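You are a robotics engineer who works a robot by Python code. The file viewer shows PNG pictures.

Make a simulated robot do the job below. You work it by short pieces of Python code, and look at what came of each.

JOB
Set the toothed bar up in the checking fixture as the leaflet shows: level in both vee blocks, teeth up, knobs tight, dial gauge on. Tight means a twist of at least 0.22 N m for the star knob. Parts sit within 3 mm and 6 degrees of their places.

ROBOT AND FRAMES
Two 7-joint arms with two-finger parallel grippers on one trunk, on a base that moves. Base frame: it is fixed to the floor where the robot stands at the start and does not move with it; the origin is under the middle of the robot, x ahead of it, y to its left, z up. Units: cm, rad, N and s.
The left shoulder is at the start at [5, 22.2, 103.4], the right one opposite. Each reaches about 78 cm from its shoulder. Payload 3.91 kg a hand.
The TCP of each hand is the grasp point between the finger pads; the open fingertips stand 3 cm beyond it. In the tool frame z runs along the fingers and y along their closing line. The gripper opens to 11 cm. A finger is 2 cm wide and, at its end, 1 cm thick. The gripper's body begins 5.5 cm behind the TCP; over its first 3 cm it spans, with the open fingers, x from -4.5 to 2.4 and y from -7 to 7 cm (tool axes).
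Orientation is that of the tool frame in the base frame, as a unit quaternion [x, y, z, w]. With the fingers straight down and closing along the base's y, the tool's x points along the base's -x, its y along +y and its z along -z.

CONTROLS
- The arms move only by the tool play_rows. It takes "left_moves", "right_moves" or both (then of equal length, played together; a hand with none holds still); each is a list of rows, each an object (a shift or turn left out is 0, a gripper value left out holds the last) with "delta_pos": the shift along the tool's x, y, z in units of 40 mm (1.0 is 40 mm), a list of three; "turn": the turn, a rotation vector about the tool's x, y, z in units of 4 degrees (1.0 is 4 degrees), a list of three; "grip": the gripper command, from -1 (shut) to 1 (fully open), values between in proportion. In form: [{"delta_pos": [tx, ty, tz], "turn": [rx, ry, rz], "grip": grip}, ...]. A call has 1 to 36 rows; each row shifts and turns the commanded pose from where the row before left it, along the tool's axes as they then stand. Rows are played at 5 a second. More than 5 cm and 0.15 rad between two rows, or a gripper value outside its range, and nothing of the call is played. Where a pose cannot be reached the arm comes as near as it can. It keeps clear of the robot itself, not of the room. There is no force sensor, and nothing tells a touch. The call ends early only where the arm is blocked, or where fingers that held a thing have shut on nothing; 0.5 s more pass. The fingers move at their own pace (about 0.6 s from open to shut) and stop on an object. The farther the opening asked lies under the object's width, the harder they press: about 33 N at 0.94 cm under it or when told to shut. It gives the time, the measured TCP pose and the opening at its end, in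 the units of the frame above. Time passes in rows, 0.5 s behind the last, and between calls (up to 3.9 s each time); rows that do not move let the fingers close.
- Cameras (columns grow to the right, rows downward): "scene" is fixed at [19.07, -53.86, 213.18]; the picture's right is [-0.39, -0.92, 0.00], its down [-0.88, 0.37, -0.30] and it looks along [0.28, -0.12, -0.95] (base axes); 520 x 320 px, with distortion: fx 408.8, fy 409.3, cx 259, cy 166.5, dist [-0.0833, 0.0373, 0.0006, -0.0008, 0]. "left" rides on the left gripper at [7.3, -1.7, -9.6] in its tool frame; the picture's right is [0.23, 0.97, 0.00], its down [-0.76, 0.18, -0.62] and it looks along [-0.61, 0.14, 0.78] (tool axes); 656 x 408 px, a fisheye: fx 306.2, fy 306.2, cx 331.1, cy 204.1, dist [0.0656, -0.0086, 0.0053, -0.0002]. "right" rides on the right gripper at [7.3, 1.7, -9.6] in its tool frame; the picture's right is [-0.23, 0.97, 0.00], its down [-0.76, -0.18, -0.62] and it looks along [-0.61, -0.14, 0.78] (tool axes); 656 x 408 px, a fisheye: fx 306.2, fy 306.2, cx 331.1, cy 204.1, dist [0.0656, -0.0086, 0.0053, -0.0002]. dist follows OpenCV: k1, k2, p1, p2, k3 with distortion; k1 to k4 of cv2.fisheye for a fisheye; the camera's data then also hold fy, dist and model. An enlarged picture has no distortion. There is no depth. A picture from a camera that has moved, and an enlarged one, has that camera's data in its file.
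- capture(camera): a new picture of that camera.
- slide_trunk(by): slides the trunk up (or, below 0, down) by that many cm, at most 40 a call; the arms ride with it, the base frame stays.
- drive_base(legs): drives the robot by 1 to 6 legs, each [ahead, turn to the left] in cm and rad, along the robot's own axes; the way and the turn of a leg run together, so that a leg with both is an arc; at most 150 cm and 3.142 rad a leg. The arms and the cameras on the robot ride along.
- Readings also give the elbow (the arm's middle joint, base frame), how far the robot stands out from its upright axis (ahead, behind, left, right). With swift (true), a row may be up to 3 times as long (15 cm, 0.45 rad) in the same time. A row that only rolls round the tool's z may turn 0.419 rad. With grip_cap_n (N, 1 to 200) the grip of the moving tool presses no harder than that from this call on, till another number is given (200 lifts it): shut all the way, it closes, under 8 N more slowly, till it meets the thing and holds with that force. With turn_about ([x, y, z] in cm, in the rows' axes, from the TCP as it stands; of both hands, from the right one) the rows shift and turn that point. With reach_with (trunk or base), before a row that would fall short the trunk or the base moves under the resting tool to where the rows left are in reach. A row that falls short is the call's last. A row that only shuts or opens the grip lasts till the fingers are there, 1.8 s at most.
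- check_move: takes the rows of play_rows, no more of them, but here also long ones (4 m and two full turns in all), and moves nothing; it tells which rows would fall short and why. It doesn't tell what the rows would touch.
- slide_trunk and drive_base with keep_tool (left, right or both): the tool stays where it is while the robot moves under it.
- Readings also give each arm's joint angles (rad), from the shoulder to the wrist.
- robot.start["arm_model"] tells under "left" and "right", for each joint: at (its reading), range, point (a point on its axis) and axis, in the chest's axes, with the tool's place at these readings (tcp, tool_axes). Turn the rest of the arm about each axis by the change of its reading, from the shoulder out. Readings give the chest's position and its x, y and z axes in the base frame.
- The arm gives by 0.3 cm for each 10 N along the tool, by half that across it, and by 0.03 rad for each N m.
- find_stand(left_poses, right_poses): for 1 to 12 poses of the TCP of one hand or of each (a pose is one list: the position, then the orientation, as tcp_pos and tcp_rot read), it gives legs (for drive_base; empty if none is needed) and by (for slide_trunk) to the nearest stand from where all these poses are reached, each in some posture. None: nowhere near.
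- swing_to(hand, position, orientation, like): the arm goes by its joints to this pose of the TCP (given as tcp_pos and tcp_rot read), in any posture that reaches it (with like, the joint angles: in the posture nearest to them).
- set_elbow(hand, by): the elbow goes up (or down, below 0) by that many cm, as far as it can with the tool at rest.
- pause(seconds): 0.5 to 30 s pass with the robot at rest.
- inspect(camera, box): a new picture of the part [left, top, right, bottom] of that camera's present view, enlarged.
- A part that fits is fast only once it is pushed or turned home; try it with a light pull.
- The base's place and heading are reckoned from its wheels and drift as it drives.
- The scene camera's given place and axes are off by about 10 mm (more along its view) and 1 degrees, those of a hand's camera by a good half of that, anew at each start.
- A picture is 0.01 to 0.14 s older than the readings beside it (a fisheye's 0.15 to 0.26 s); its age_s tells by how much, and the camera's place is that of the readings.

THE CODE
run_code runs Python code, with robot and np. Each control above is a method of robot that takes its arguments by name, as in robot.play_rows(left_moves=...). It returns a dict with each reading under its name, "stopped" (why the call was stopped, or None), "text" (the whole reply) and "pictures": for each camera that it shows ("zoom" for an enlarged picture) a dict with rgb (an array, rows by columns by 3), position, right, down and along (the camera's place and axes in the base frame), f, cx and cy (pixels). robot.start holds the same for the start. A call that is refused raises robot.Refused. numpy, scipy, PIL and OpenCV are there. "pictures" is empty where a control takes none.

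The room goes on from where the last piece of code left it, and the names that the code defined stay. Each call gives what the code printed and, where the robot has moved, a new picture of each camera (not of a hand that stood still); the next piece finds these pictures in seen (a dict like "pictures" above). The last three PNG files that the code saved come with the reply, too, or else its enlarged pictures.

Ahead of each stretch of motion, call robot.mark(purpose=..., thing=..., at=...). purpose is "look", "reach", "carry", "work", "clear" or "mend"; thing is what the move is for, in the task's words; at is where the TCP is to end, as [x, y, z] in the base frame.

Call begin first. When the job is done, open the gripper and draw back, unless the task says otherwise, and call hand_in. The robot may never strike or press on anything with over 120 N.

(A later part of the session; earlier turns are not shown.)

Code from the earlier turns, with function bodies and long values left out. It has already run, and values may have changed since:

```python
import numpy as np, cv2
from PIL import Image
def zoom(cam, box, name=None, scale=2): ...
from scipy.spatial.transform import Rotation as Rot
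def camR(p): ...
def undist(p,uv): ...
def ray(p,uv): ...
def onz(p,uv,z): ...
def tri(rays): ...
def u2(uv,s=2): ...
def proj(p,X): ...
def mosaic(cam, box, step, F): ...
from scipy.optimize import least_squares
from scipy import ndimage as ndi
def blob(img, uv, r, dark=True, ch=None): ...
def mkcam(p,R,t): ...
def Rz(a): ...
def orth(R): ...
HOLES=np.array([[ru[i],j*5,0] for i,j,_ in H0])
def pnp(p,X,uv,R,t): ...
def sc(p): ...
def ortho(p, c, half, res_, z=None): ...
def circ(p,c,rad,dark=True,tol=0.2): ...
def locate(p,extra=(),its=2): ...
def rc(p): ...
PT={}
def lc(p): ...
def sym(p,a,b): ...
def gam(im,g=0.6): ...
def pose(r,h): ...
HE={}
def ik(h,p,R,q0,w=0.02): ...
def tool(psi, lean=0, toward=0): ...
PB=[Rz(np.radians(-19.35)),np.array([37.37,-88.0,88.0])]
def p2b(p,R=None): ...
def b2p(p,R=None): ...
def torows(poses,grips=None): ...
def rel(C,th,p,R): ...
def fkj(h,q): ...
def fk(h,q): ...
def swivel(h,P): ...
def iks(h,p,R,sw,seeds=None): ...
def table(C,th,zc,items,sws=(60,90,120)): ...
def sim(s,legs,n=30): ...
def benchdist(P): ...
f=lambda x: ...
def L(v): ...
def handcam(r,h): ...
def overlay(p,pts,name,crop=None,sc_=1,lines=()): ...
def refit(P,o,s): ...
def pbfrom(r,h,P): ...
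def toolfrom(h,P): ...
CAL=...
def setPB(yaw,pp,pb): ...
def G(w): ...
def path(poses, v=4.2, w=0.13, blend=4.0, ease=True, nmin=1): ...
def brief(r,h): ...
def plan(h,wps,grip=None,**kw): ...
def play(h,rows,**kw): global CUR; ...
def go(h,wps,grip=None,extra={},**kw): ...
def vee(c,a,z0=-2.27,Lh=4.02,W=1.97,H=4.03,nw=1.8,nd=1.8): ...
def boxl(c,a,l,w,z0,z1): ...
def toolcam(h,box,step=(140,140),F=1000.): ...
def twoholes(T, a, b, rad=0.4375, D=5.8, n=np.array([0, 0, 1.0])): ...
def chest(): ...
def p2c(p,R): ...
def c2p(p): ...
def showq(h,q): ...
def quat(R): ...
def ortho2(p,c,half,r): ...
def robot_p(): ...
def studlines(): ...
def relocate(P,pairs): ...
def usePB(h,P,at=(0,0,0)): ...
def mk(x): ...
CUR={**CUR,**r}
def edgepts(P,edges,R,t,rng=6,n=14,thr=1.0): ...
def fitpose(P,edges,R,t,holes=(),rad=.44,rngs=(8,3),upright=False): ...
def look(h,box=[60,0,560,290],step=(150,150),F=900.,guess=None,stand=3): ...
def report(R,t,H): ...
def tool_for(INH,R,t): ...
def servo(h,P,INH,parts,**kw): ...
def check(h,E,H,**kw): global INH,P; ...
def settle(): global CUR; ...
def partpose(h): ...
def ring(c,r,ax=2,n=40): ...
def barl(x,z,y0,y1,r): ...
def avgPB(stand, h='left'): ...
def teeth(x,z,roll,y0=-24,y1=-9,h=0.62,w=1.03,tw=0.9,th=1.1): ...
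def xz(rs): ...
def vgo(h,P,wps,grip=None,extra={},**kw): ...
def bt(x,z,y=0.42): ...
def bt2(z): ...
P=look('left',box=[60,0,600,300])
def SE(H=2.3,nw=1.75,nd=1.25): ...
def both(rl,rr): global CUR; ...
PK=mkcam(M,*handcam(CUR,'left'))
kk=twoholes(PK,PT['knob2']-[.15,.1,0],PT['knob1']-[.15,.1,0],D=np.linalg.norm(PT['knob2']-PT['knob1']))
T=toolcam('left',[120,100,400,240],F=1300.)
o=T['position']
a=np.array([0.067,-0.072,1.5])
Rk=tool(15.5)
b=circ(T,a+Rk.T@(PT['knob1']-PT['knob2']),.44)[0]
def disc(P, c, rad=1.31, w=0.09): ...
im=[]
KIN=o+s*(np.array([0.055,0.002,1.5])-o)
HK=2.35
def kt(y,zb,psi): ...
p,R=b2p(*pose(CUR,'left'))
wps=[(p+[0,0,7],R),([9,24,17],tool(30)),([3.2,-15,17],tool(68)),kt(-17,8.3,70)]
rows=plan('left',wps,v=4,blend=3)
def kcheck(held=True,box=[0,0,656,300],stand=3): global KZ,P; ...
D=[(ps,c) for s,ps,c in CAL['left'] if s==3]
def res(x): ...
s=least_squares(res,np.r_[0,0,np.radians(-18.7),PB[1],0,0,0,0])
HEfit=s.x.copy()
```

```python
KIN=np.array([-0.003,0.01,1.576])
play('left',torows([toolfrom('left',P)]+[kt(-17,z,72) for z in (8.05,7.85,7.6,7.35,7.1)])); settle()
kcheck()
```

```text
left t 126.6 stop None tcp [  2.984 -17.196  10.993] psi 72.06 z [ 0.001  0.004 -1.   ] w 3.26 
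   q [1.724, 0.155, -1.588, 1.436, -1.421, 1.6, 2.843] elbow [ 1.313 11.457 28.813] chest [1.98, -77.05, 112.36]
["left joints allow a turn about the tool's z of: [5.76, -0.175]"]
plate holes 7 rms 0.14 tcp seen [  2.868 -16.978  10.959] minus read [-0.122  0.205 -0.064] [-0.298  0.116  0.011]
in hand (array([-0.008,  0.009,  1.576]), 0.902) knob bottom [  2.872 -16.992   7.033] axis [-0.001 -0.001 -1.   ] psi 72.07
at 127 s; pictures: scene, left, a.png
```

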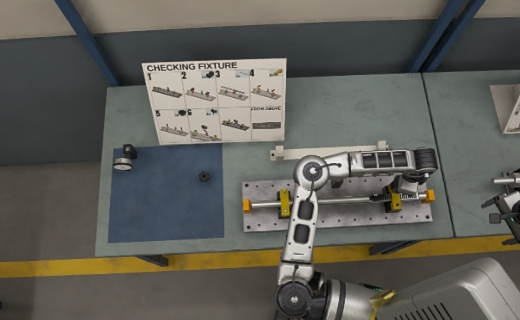

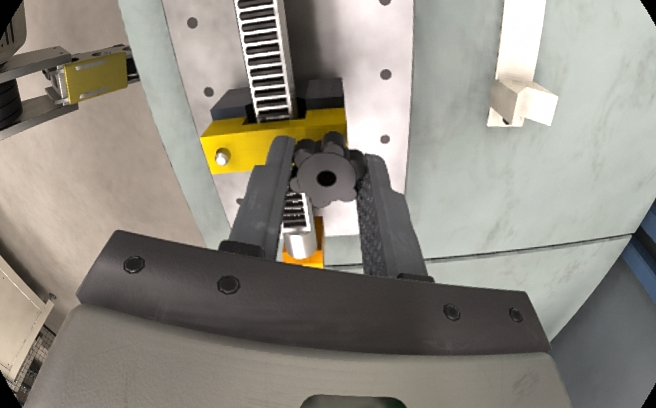

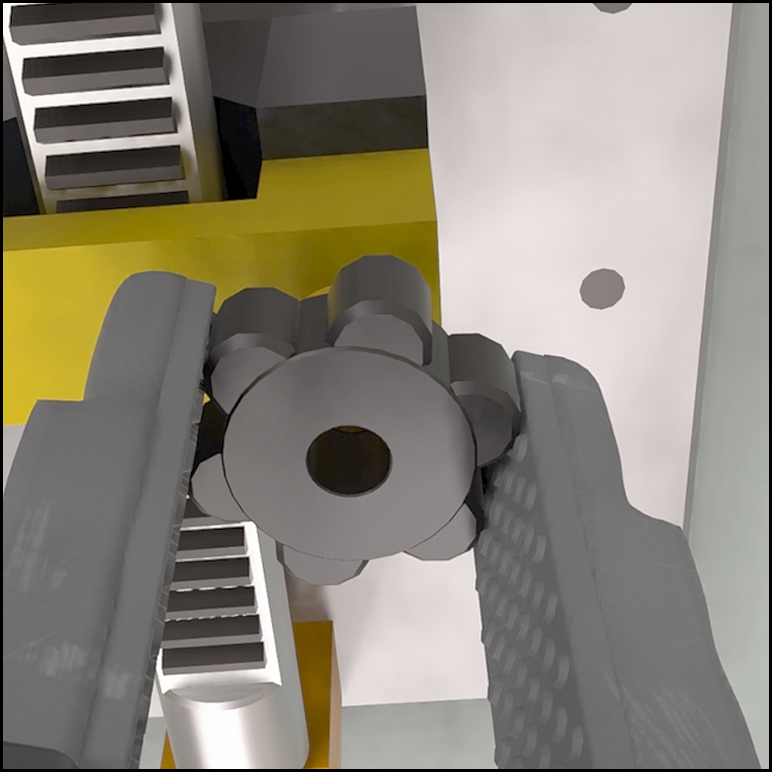

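```python
play('left',torows([toolfrom('left',P)]+[kt(-17,z,72) for z in (6.8,6.58)])); settle()
kcheck()
```

```text
left t 127.9 stop None tcp [  2.832 -17.12   10.563] psi 72.16 z [-0.003  0.003 -1.   ] w 3.26 
   q [1.717, 0.155, -1.59, 1.436, -1.424, 1.597, 2.843] elbow [ 1.347 11.575 28.513] chest [1.96, -77.05, 112.36]
["left joints allow a turn about the tool's z of: [5.76, -0.175]"]
plate holes 7 rms 0.16 tcp seen [  2.887 -17.001  10.663] minus read [0.055 0.119 0.1  ] [-0.236  0.013 -0.087]
in hand (array([0.003, 0.017, 1.576]), 0.902) knob bottom [  2.891 -17.008   6.737] axis [-0.003 -0.001 -1.   ] psi 72.07
at 128 s; pictures: scene, left, a.png
```

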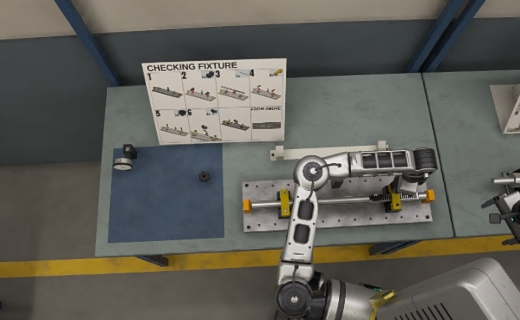

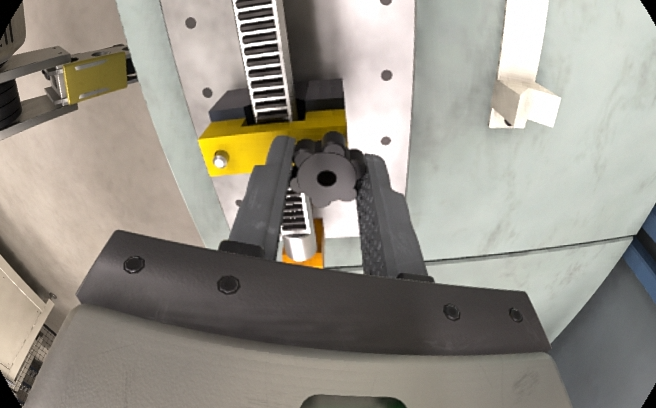

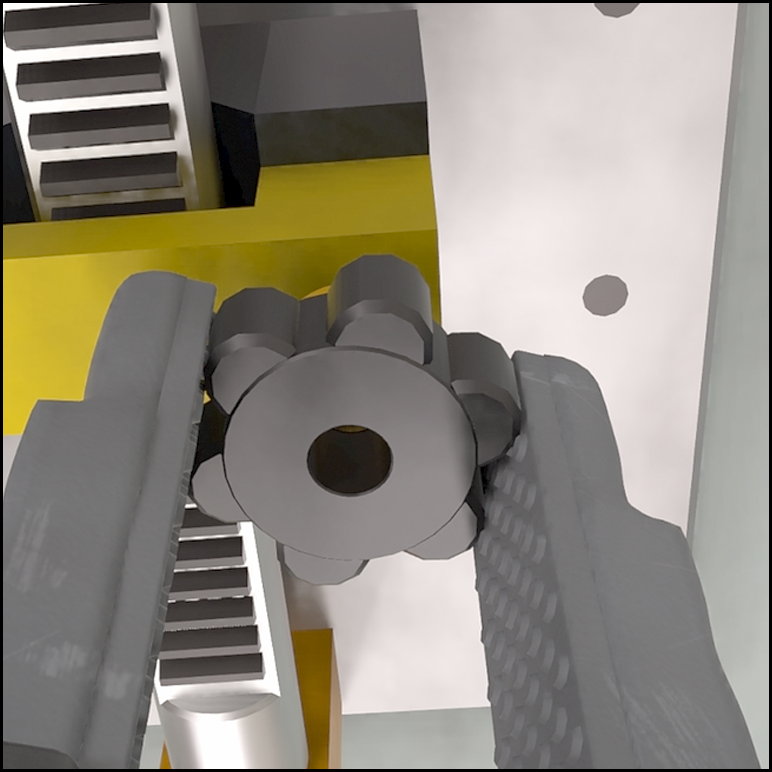

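```python
robot.mark(purpose='work',thing='star knob',at=L(p2b(kt(-17,6.27,72)[0])))
TA=[0.08,0.04,3.9]
def turnrows(deg,step=16.,pitch=0.125):
    n=int(np.ceil(abs(deg)/step))+1; w=np.ones(n)
    if n>2: w[0]=w[-1]=0.5
    d=w/w.sum()*deg
    return [{'delta_pos':[0,0,float(x/360*pitch/4)],'turn':[0,0,float(x/4)]} for x in d]
play('left',turnrows(180,8.4),turn_about=TA); settle(); kcheck()
```

```text
left t 133.4 stop None tcp [  2.907 -16.905  10.563] psi -108.10 z [ 0.001  0.004 -1.   ] w 3.23 
   q [1.649, 0.161, -1.503, 1.445, -1.506, 1.665, -0.293] elbow [ 1.986 11.685 27.033] chest [1.95, -77.01, 112.36]
["left joints allow a turn about the tool's z of: [2.618, -3.316]"]
plate holes 7 rms 0.16 tcp seen [  2.91  -17.012  10.607] minus read [ 0.013 -0.104  0.044] [ 0.083 -0.028 -0.043]
in hand (array([0.01 , 0.022, 1.576]), 0.881) knob bottom [  2.899 -16.987   6.681] axis [ 0.003  0.007 -1.   ] psi -108.14
at 134 s; pictures: scene, left, a.png
```

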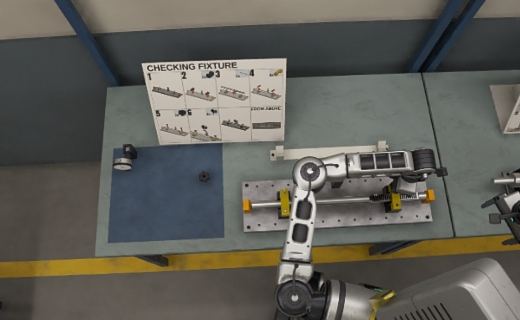

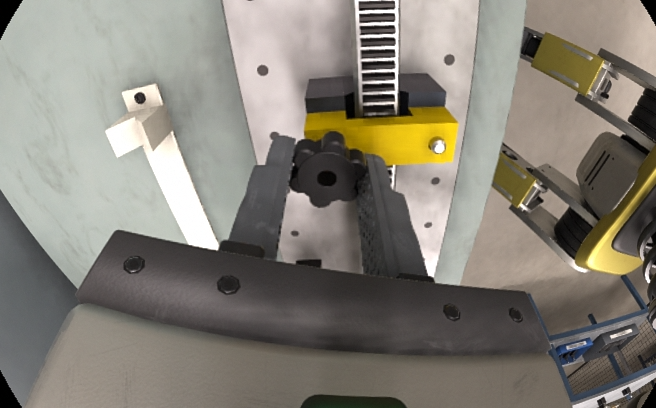

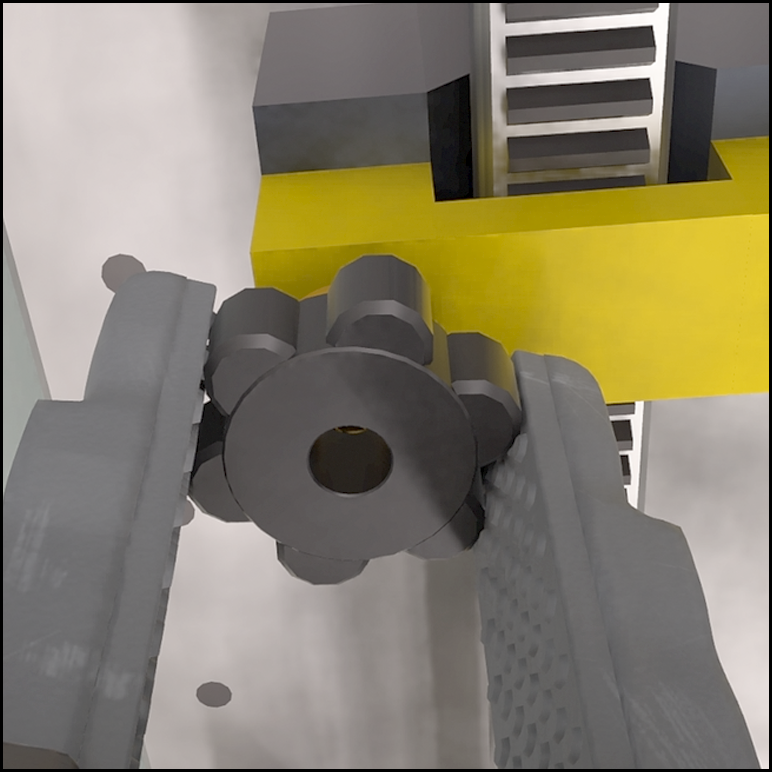

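```python
def rollrows(deg,step=22.):
    return [{'turn':r_['turn']} for r_ in turnrows(deg,step)]
play('left',turnrows(144,8.4),turn_about=TA)
r=play('left',[{'grip':G(4.7)},{'delta_pos':[0.08/4,0.04/4,0],'turn':[0,0,-2]}]+rollrows(-292))
settle(); kb=kcheck()
```

```text
left t 138.0 stop None tcp [  2.879 -17.136  10.573] psi 108.02 z [ 0.  0. -1.] w 3.23 
   q [1.621, 0.154, -1.464, 1.44, -1.536, 1.689, -2.806] elbow [ 1.451 11.8   26.313] chest [1.98, -77.06, 112.35]
["left joints allow a turn about the tool's z of: [0.175, -5.76]"]
left t 142.0 stop None tcp [  2.996 -17.139  10.513] psi 48.11 z [-0.001 -0.003 -1.   ] w 4.74 
   q [1.723, 0.161, -1.59, 1.44, -1.422, 1.595, 2.424] elbow [ 1.375 11.647 28.823] chest [1.91, -77.03, 111.93]
["left joints allow a turn about the tool's z of: [5.411, -0.524]"]
plate holes 9 rms 0.11 tcp seen [  3.017 -16.929  10.545] minus read [0.025 0.2   0.032] [-0.077  0.13   0.075]
in hand (array([-0.136, -0.036,  1.576]), 0.902) knob bottom [  2.889 -17.023   6.62 ] axis [-0.003 -0.004 -1.   ] psi 48.29
at 142 s; pictures: scene, left, a.png
```

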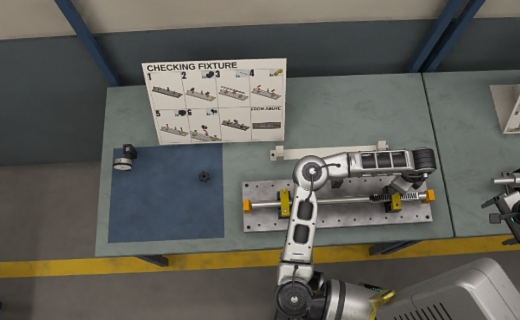

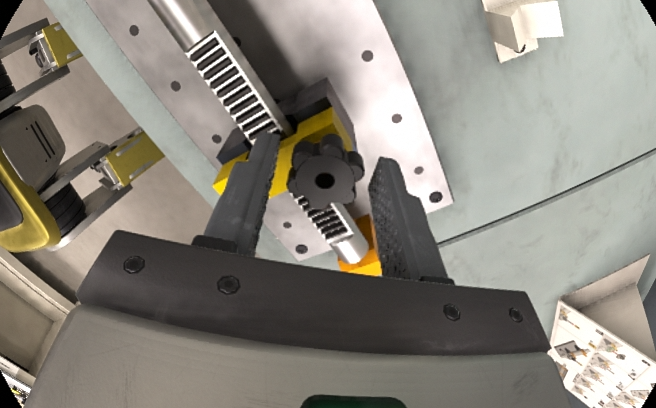

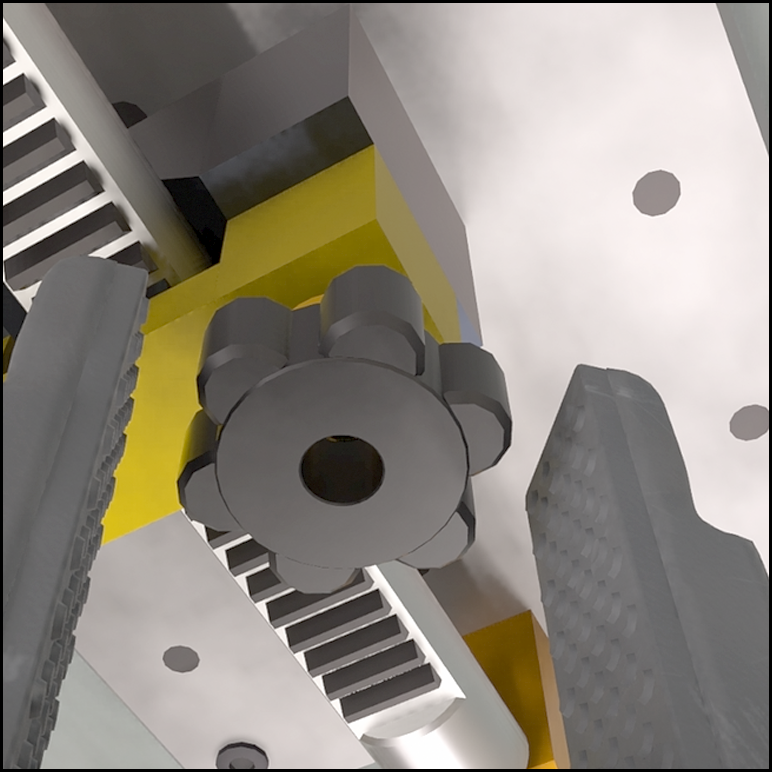

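```python
def lobe_angle(T,c):
    # turn of the lobes in the tool frame, from the silhouette on the far side and the tops
    im,_=ortho(T,np.array(c)+[0,0,0.05],2.2,0.01); return im
def kmeas(y,stand=3):
    global P,KZ
    P=look('left',box=[0,0,656,300],stand=stand); p,R=toolfrom('left',P)
    KZ=toolcam('left',[250,80,420,250],step=(170,170),F=1300.); b=circ(KZ,np.array([-0.1,-0.03,1.576]),.44)
    o,d=P['position'],p+R@b[0]-P['position']; d/=np.linalg.norm(d)
    x,e=tri([(o,d),(np.array([2.9,y,0.]),np.array([0,0,1.]))]); c=R.T@(x-p)
    print('knob top z %.3f gap %.3f'%(x[2],x[2]-HK-6.27),'miss',round(e[0]*2,3),'in hand',c,'psi %.2f'%np.degrees(np.arctan2(R[1,0],R[0,0])))
    im=gam(ortho(KZ,c,2.6,0.008)[0],.6); n=im.shape[0]
    for a in range(0,360,60): cv2.circle(im,(int(16*((n-1)/2+1.33/.008*np.sin(np.radians(a)))),int(16*((n-1)/2+1.33/.008*np.cos(np.radians(a))))),int(16*.48/.008),(0,255,0),1,cv2.LINE_AA,4)
    Image.fromarray(np.hstack([im,cv2.resize(gam(KZ['rgb'],.6),(n,n))])).save('a.png'); return x[2]-HK-6.27
def back(): return play('left',[{'grip':G(4.7)},{'delta_pos':[0,0,0.104/4],'turn':[0,0,-2]}]+rollrows(-292))
play('left',[{'grip':-1}]+rollrows(300),grip_cap_n=14); settle(); g1=kmeas(-17)
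if g1>0.2 and CUR['left_gripper_width']<3.4:
    back(); play('left',[{'grip':-1}]+rollrows(300)); settle(); g1=kmeas(-17)
```

```text
left t 146.9 stop None tcp [  2.841 -17.086  10.453] psi 108.19 z [-0.001  0.007 -1.   ] w 3.3 
   q [1.625, 0.152, -1.464, 1.435, -1.532, 1.698, -2.805] elbow [ 1.831 11.516 25.583] chest [1.9, -77.0, 111.93]
["left joints allow a turn about the tool's z of: [0.175, -5.76]"]
plate holes 6 rms 0.22 tcp seen [  2.841 -16.894  10.442] minus read [-0.003  0.201 -0.011] [-0.101 -0.191  0.019]
knob top z 8.871 gap 0.251 miss 0.003 in hand [-0.124  0.018  1.57 ] psi 108.04
left t 151.4 stop None tcp [  2.952 -17.196  10.543] psi 48.58 z [-0.001  0.002 -1.   ] w 4.67 
   q [1.688, 0.157, -1.562, 1.436, -1.459, 1.616, 2.433] elbow [ 1.376 11.616 28.113] chest [1.91, -77.13, 112.51]
["left joints allow a turn about the tool's z of: [5.411, -0.524]"]
left t 155.8 stop None tcp [  2.869 -17.108  10.373] psi 108.35 z [-0.002  0.005 -1.   ] w 3.27 
   q [1.616, 0.152, -1.47, 1.438, -1.541, 1.691, -2.798] elbow [ 1.623 11.478 26.043] chest [1.9, -77.12, 112.51]
["left joints allow a turn about the tool's z of: [0.175, -5.76]"]
plate holes 6 rms 0.23 tcp seen [  2.844 -16.93   10.376] minus read [-0.025  0.177  0.003] [-0.198 -0.256 -0.022]
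knob top z 8.752 gap 0.132 miss 0.005 in hand [-0.088  0.022  1.624] psi 108.24
at 156 s; pictures: scene, left, a.png
```

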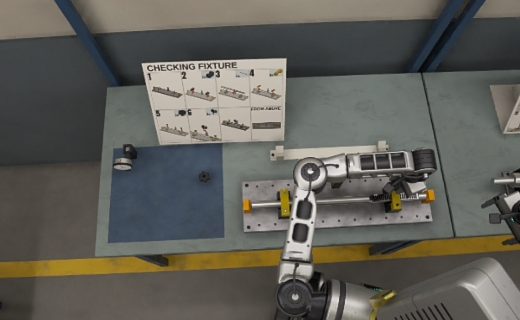

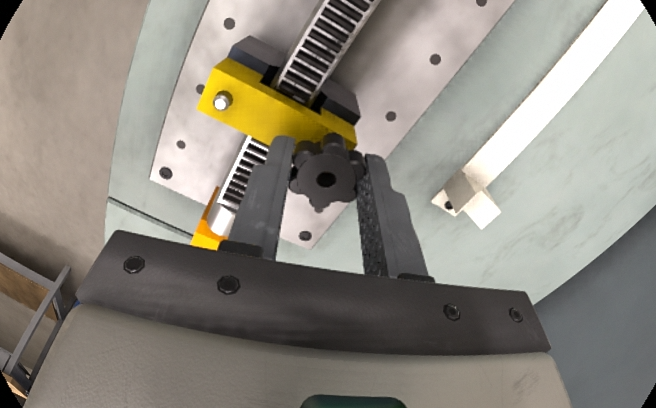

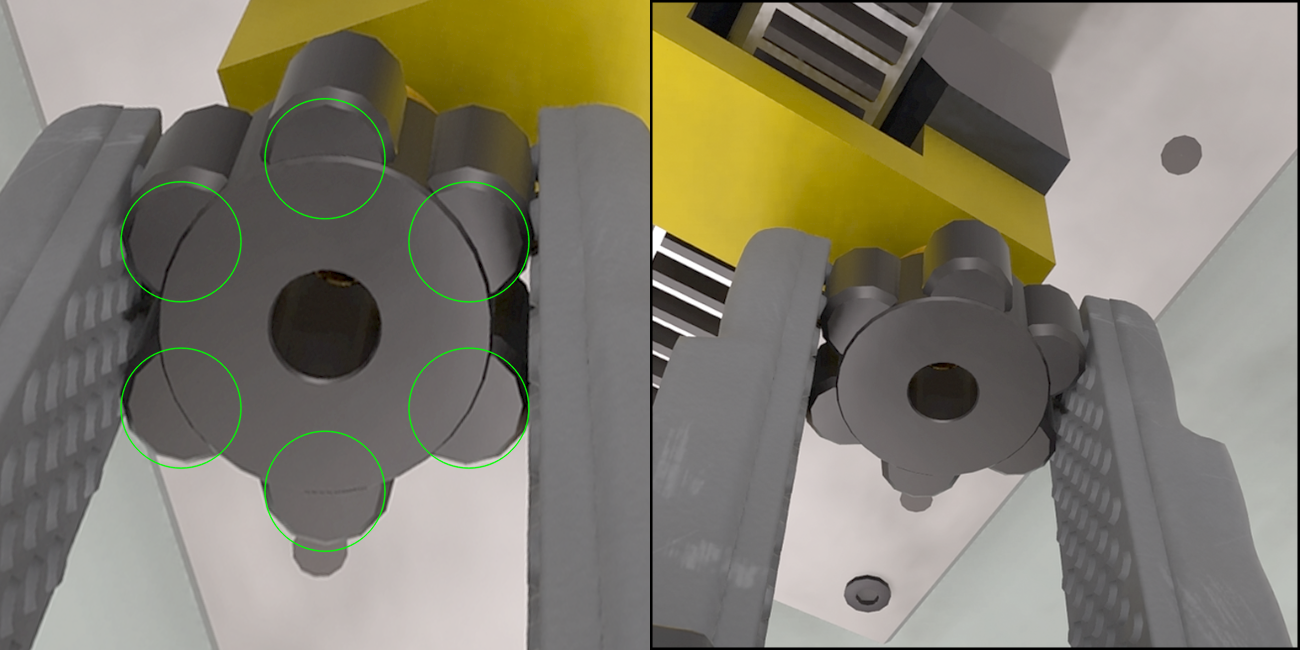

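```python
back(); play('left',[{'grip':-1}]+rollrows(250)); settle(); g1=kmeas(-17)
if CUR['left_gripper_width']<3.36 and g1>0.03:
    play('left',rollrows(50)); settle(); g1=kmeas(-17)
```

```text
left t 160.3 stop None tcp [  3.008 -17.05   10.373] psi 48.47 z [-0.001  0.002 -1.   ] w 4.7 
   q [1.707, 0.159, -1.576, 1.436, -1.438, 1.606, 2.426] elbow [ 1.501 11.838 28.173] chest [1.9, -77.16, 112.05]
["left joints allow a turn about the tool's z of: [5.411, -0.524]"]
left t 164.3 stop None tcp [  2.933 -17.076  10.323] psi 158.43 z [ 0.002  0.006 -1.   ] w 3.27 
   q [1.628, 0.155, -1.477, 1.442, -1.527, 1.686, -1.925] elbow [ 1.689 11.5   25.883] chest [1.88, -77.15, 112.05]
["left joints allow a turn about the tool's z of: [1.047, -4.887]"]
plate holes 13 rms 0.14 tcp seen [  2.778 -16.98   10.297] minus read [-0.155  0.096 -0.026] [ 0.039 -0.171  0.019]
knob top z 8.680 gap 0.060 miss 0.007 in hand [-0.115  0.02   1.618] psi 157.98
left t 166.0 stop None tcp [  2.948 -17.091  10.303] psi 108.18 z [-0.004  0.011 -1.   ] w 3.27 
   q [1.621, 0.15, -1.466, 1.435, -1.534, 1.696, -2.803] elbow [ 1.62  11.487 25.833] chest [1.9, -77.13, 112.04]
["left joints allow a turn about the tool's z of: [0.175, -5.76]"]
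plate holes 6 rms 0.2 tcp seen [  2.843 -16.904  10.278] minus read [-0.106  0.187 -0.025] [-0.349 -0.259 -0.057]
knob top z 8.659 gap 0.039 miss 0.003 in hand [-0.116  0.02   1.619] psi 108.13
at 166 s; pictures: scene, a.png
```

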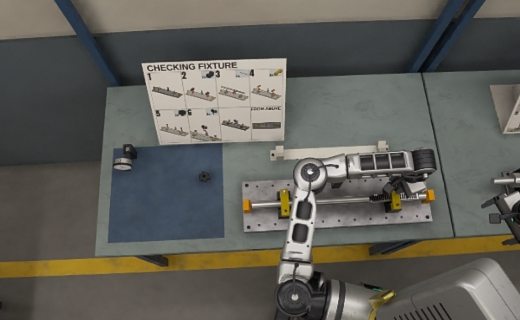

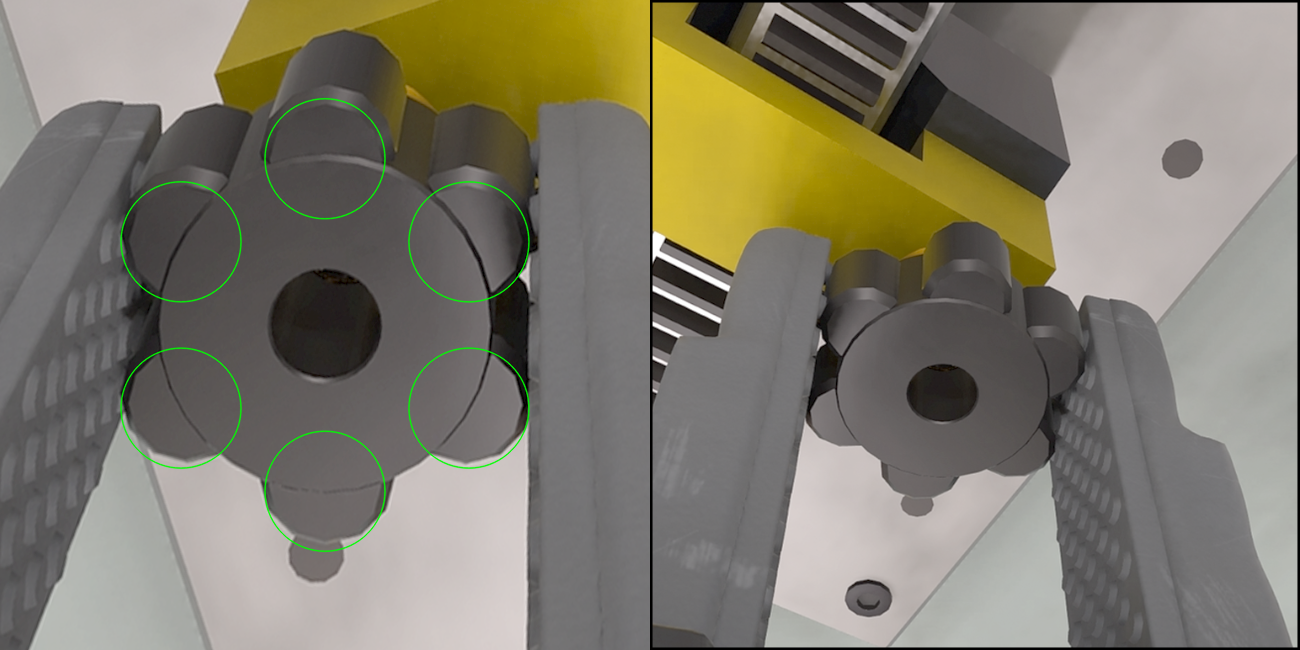

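```python
def psi_seen(): R=toolfrom('left',P)[1]; return np.degrees(np.arctan2(R[1,0],R[0,0]))
back(); play('left',[{'grip':-1}]+rollrows(75,16)); settle(); g1=kmeas(-17); tot=75
lag=lambda: (psi_seen()-(48.2-tot)+180)%360-180
print('tot',tot,'lag',lag())
while CUR['left_gripper_width']<3.34 and lag()<0.6 and tot<270:
    play('left',rollrows(35,12)); tot+=35; settle(); g1=kmeas(-17); print('tot',tot,'lag',lag())
```

```text
left t 170.6 stop None tcp [  2.939 -17.158  10.113] psi 48.80 z [ 0.002  0.001 -1.   ] w 4.7 
   q [1.681, 0.161, -1.557, 1.443, -1.468, 1.618, 2.436] elbow [ 1.469 11.869 27.803] chest [1.96, -77.2, 112.4]
["left joints allow a turn about the tool's z of: [5.411, -0.524]"]
left t 173.5 stop None tcp [  2.885 -17.155  10.093] psi -26.72 z [ 0.004  0.002 -1.   ] w 3.3 
   q [1.656, 0.159, -1.524, 1.445, -1.497, 1.644, 1.126] elbow [ 1.572 11.598 26.863] chest [1.97, -77.21, 112.39]
["left joints allow a turn about the tool's z of: [4.014, -1.92]"]
plate holes 19 rms 0.08 tcp seen [  3.059 -17.068  10.187] minus read [0.174 0.087 0.094] [ 0.075  0.31  -0.065]
knob top z 8.626 gap 0.006 miss 0.003 in hand [-0.17   0.013  1.562] psi -26.78
tot 75 lag 0.016357090813954756
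left t 175.2 stop None tcp [  2.904 -17.149  10.253] psi -62.08 z [-0.003  0.003 -1.   ] w 3.3 
   q [1.644, 0.157, -1.511, 1.44, -1.504, 1.656, 0.508] elbow [ 1.423 11.6   26.363] chest [1.95, -77.2, 112.4]
["left joints allow a turn about the tool's z of: [3.491, -2.443]"]
plate holes 10 rms 0.27 tcp seen [  2.992 -17.152  10.189] minus read [ 0.087 -0.004 -0.064] [0.177 0.059 0.08 ]
knob top z 8.647 gap 0.027 miss 0.01 in hand [-0.165  0.014  1.544] psi -62.17
tot 110 lag -0.3653714253987346
left t 176.8 stop None tcp [  2.876 -17.158  10.243] psi -96.65 z [ 0.001  0.004 -1.   ] w 3.3 
   q [1.637, 0.155, -1.501, 1.442, -1.515, 1.663, -0.093] elbow [ 2.056 11.445 26.413] chest [1.96, -77.2, 112.4]
["left joints allow a turn about the tool's z of: [2.793, -3.142]"]
plate holes 6 rms 0.07 tcp seen [  2.901 -17.191  10.166] minus read [ 0.025 -0.033 -0.077] [ 0.197  0.024 -0.119]
knob top z 8.616 gap -0.004 miss 0.002 in hand [-0.176  0.022  1.552] psi -97.02
tot 145 lag -0.22490241913698128
left t 178.4 stop None tcp [  2.873 -17.212  10.063] psi -131.78 z [ 0.003  0.002 -1.   ] w 3.3 
   q [1.63, 0.155, -1.492, 1.445, -1.525, 1.67, -0.703] elbow [ 1.545 11.272 26.583] chest [1.95, -77.2, 112.4]
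["left joints allow a turn about the tool's z of: [2.269, -3.665]"]
plate holes 10 rms 0.14 tcp seen [  2.788 -17.156  10.156] minus read [-0.086  0.056  0.093] [ 0.317 -0.056 -0.049]
knob top z 8.586 gap -0.034 miss 0.006 in hand [-0.177  0.02   1.572] psi -131.83
tot 180 lag -0.03364693177999811
left t 180.0 stop None tcp [  2.854 -17.187  10.053] psi -166.72 z [ 0.003  0.003 -1.   ] w 3.3 
   q [1.623, 0.159, -1.484, 1.45, -1.534, 1.674, -1.311] elbow [ 1.511 11.62  26.253] chest [1.95, -77.2, 112.4]
["left joints allow a turn about the tool's z of: [1.571, -4.363]"]
plate holes 17 rms 0.13 tcp seen [  2.726 -17.067  10.142] minus read [-0.128  0.12   0.089] [ 0.077 -0.168 -0.126]
knob top z 8.591 gap -0.029 miss 0.002 in hand [-0.174  0.02   1.553] psi -166.84
tot 215 lag -0.04247044458600158
left t 182.0 stop None tcp [  3.059 -17.075  10.263] psi 158.58 z [ 0.004  0.004 -1.   ] w 3.47 
   q [1.62, 0.154, -1.477, 1.44, -1.538, 1.682, -1.923] elbow [ 1.377 11.173 26.143] chest [1.99, -77.21, 112.4]
["left joints allow a turn about the tool's z of: [1.047, -4.887]"]
plate holes 13 rms 0.13 tcp seen [  2.9   -17.033  10.227] minus read [-0.159  0.043 -0.036] [ 0.059 -0.338  0.009]
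knob top z 8.579 gap -0.041 miss 0.006 in hand [0.019 0.022 1.648] psi 158.44
tot 250 lag 0.23940812950627333
at 182 s; pictures: scene, left, a.png
```

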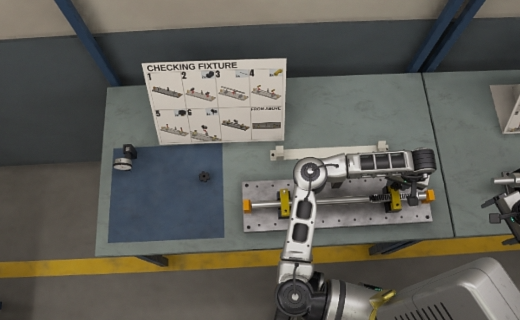

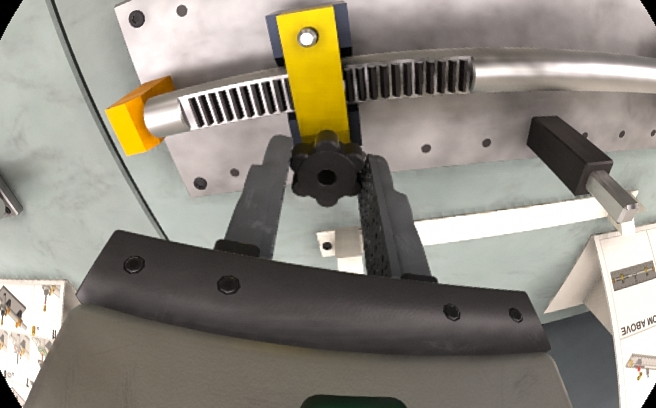

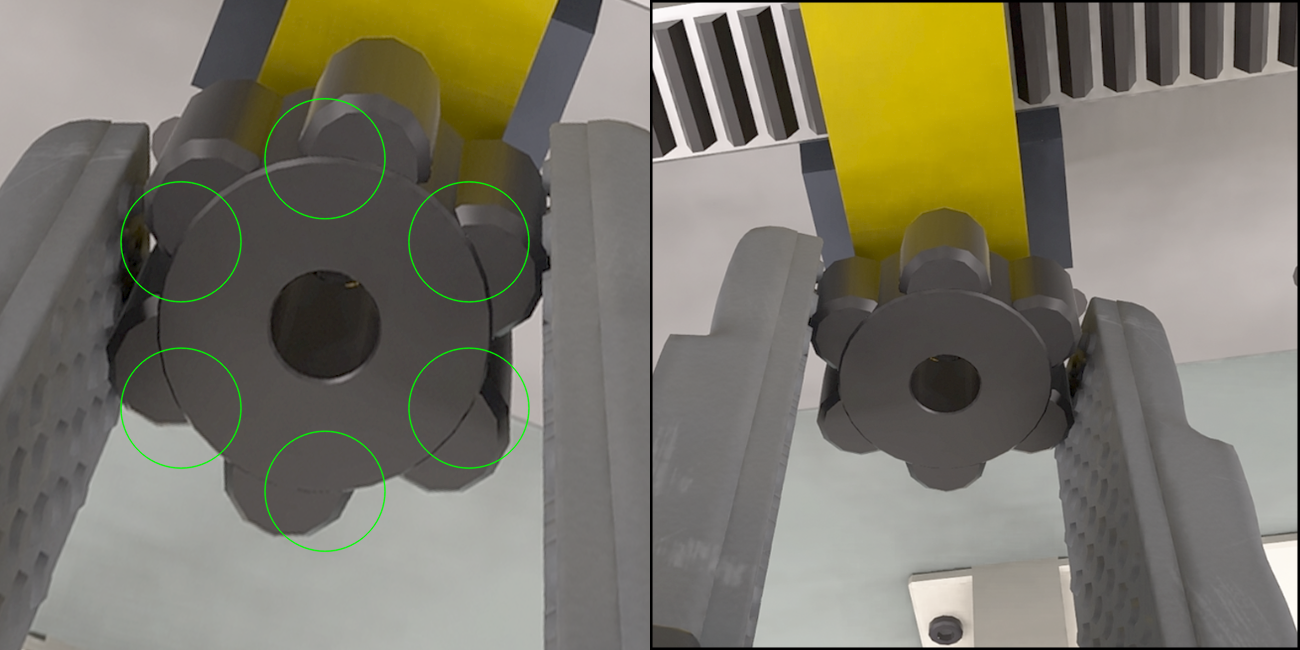

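```python
ps0=psi_seen()
play('left',[{'grip':-1}]+[{'turn':[0,0,x]} for x in (0.6,1,1,0.4)],grip_cap_n=26); tot+=12; settle(); g1=kmeas(-17,None); print('tot',tot,'lag',lag())
```

```text
left t 183.7 stop None tcp [  3.015 -17.069  10.283] psi 147.34 z [ 0.002  0.002 -1.   ] w 3.53 
   q [1.618, 0.155, -1.473, 1.442, -1.539, 1.682, -2.117] elbow [ 1.663 11.734 26.353] chest [1.97, -77.2, 112.4]
["left joints allow a turn about the tool's z of: [0.873, -5.061]"]
plate holes 10 rms 0.15 tcp seen [  2.862 -17.006  10.245] minus read [-0.153  0.063 -0.038] [-0.008 -0.21   0.091]
knob top z 8.578 gap -0.042 miss 0.003 in hand [-0.022  0.02   1.667] psi 147.17
tot 262 lag 0.9692599194107743
at 184 s; pictures: scene, left, a.png
```

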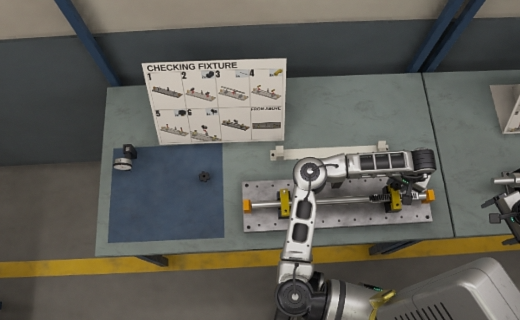

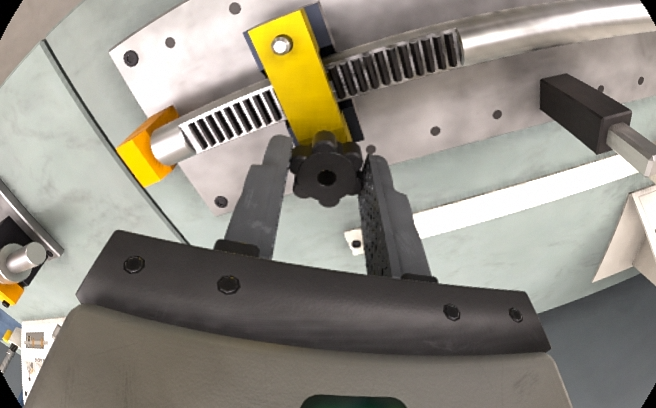

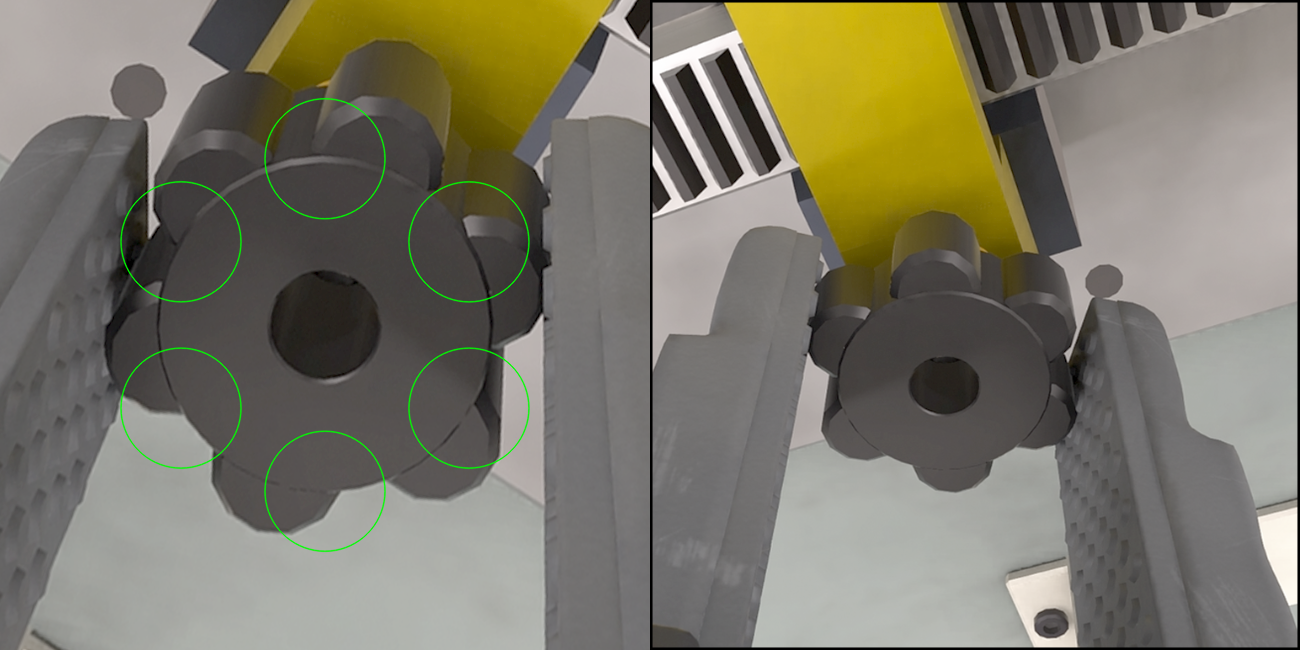

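```python
ps1=psi_seen()
robot.mark(purpose='clear',thing='star knob',at=L(p2b([2.9,-17,16])))
play('left',[{'grip':G(5.4)}],grip_cap_n=200); settle(); g1=kmeas(-17,None); print('spring back deg',ps1-psi_seen(),'Nm',np.radians(ps1-psi_seen())/0.03)
import shutil; shutil.copy('a.png','k1.png')
# take the fitted roll axis into the hand-eye calibration
dR=Rot.from_rotvec([HEfit[8],HEfit[9],0]).as_matrix(); HEold=HE['left']; HE['left']=(dR.T@HEold[0],dR.T@(HEold[1]-np.array([-0.115,-0.015,0])))
avgPB(3)
K=PT['knob1']; p,R=b2p(*pose(CUR,'left'))
wps=[(p+[0,0,6],R),([5,-4,17],tool(146+70)),([7.5,18,17],tool(146+150)),([K[0]-.5,K[1]-2,12],tool(8)),([K[0],K[1],5.5],tool(11))]
rows=plan('left',wps,v=4.2,w=0.14,blend=2.5); c=robot.check_move(left_moves=rows[:36])['text']; print(len(rows),c)
```

```text
left t 185.4 stop None tcp [  3.008 -17.082  10.293] psi 146.05 z [ 0.002  0.002 -1.   ] w 5.41 
   q [1.618, 0.155, -1.473, 1.442, -1.539, 1.682, -2.14] elbow [ 1.663 11.734 26.353] chest [1.96, -77.2, 112.4]
["left joints allow a turn about the tool's z of: [0.873, -5.061]"]
plate holes 11 rms 0.15 tcp seen [  2.855 -17.015  10.239] minus read [-0.154  0.067 -0.044] [ 0.034 -0.099 -0.142]
knob top z 8.578 gap -0.042 miss 0.003 in hand [-0.022  0.031  1.662] psi 146.06
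spring back deg 1.1047914582658507 Nm 0.6427416164882872
[-18.77 -18.9  -18.57 -18.55 -18.67 -18.68 -18.64 -18.55 -18.62 -18.61 -18.68 -18.7  -18.67 -18.68 -18.58 -18.63 -18.75 -18.69 -18.65 -18.69 -18.61 -18.61
 -18.75 -18.55 -18.62 -18.55 -18.68] [ 39.417 -87.872  88.002] [array([-0.19, -0.03,  0.01]), array([-0.15,  0.01, -0.  ]), array([0.05, 0.08, 0.04]), array([ 0.09, -0.07, -0.06]), array([ 0.03,  0.05, -0.05]), array([-0.11, -0.  , -0.01]), array([0.03, 0.01, 0.02]), array([ 0.12,  0.03, -0.03]), array([ 0.15, -0.1 ,  0.15]), array([-0.01,  0.04, -0.02]), array([-0.05,  0.12, -0.08]), array([-0.04,  0.  ,  0.09]), array([ 0.01, -0.04,  0.05]), array([ 0.16, -0.03,  0.07]), array([-0.01,  0.06, -0.1 ]), array([-0.07,  0.07, -0.04]), array([ 0.06, -0.05, -0.03]), array([-0.02, -0.02,  0.02]), array([-0.  ,  0.01,  0.  ]), array([0.05, 0.03, 0.03]), array([ 0.08, -0.  ,  0.03]), array([-0.08, -0.08, -0.09]), array([-0.05, -0.03,  0.07]), array([-0.06, -0.01,  0.08]), array([-0.01, -0.06, -0.09]), array([ 0.01, -0.06, -0.08]), array([0.05, 0.08, 0.04])]
33 every row is in reach
at 186 s; pictures: scene, left, a.png, k1.png
```

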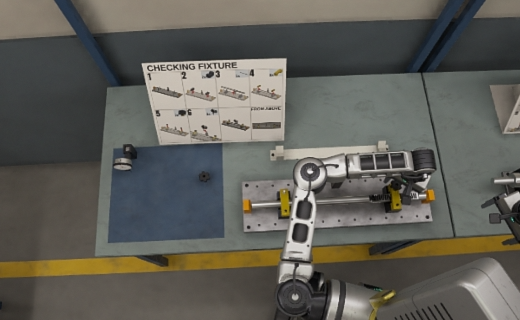

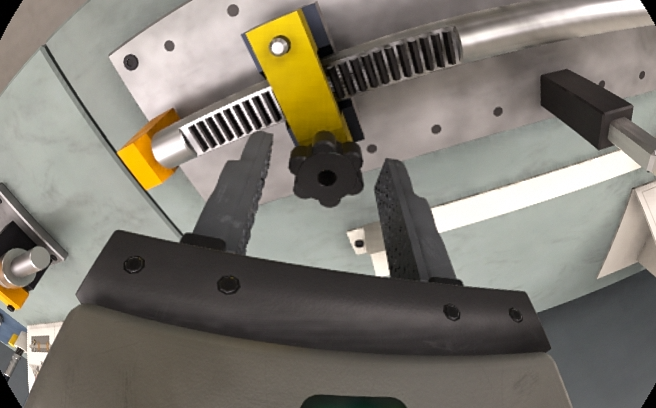

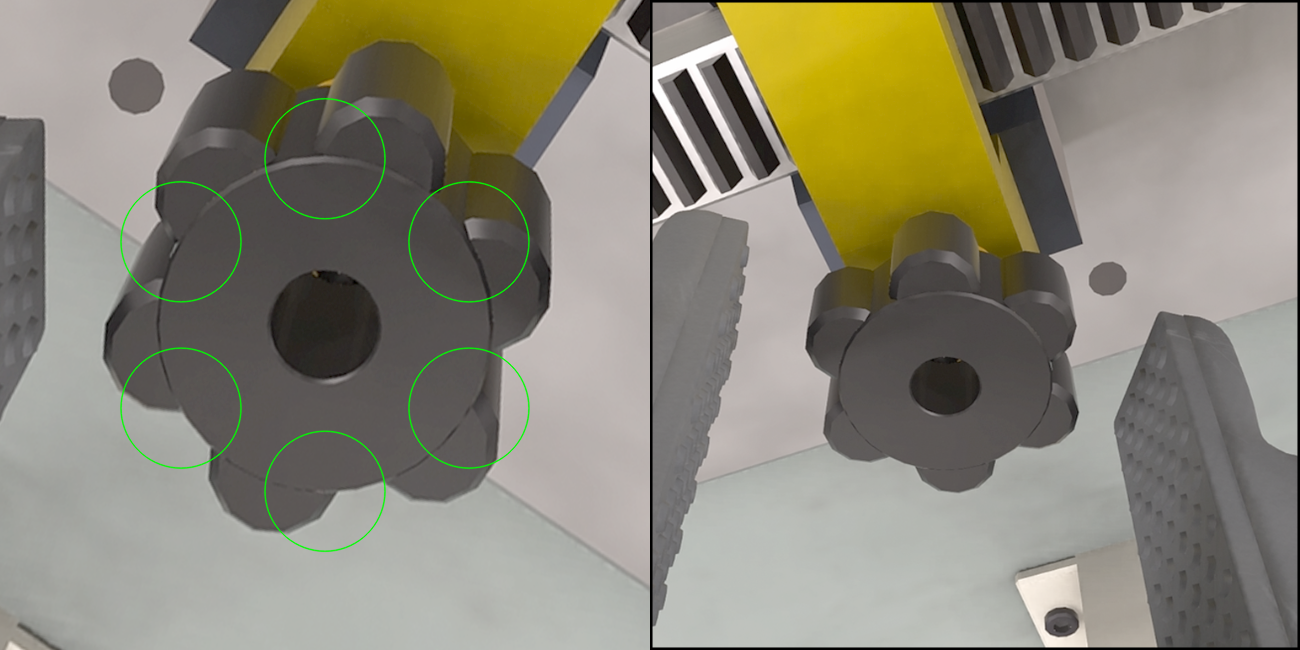

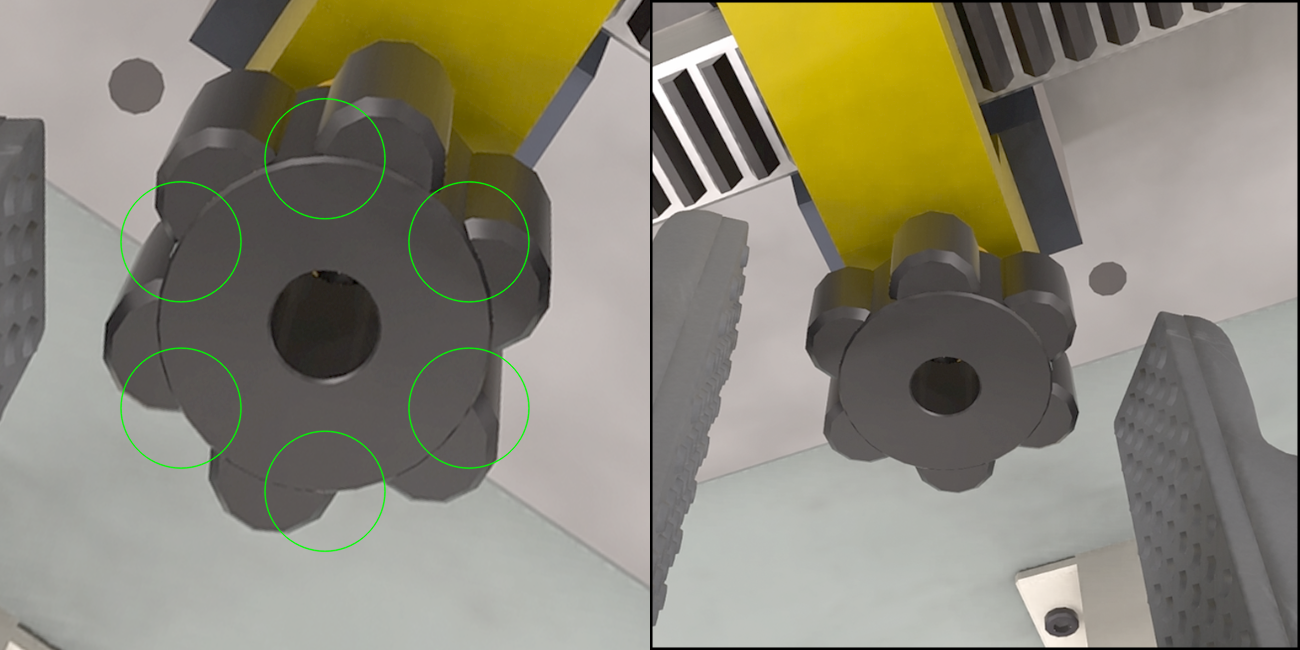

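```python
robot.mark(purpose='reach',thing='second star knob',at=L(p2b([K[0],K[1],1.6])))
play('left',rows); settle()
M=mosaic('left',[100,20,656,300],(140,140),1000.); PK=mkcam(M,*handcam(CUR,'left'))
b=circ(PK,K,.44); print(b)
print([circ(PK,PT[k],.58) for k in ('boltBL','boltFL')])
overlay(PK,np.r_[HOLES,[K,PT['boltBL'],PT['boltFL'],PT['matcorner'],PT['matBL']]],'b.png',sc_=0.5)
Image.fromarray(gam(ortho(PK,b[0],3,0.008)[0],.6)).save('a.png')
```

```text
left t 193.0 stop None tcp [11.097 41.987  5.598] psi 10.74 z [-0.008 -0.    -1.   ] w 5.41 
   q [1.681, 1.59, -1.674, 1.496, -1.573, 1.585, 0.396] elbow [-17.654  45.802  24.298] chest [1.95, -77.2, 112.4]
["left joints allow a turn about the tool's z of: [3.316, -2.618]"]
(array([11.119, 41.93 ,  0.066]), 0.8919027913411458, 0.1465560123744251, 3.782801389694214)
[None, None]
at 193 s; pictures: scene, left, b.png, a.png
```

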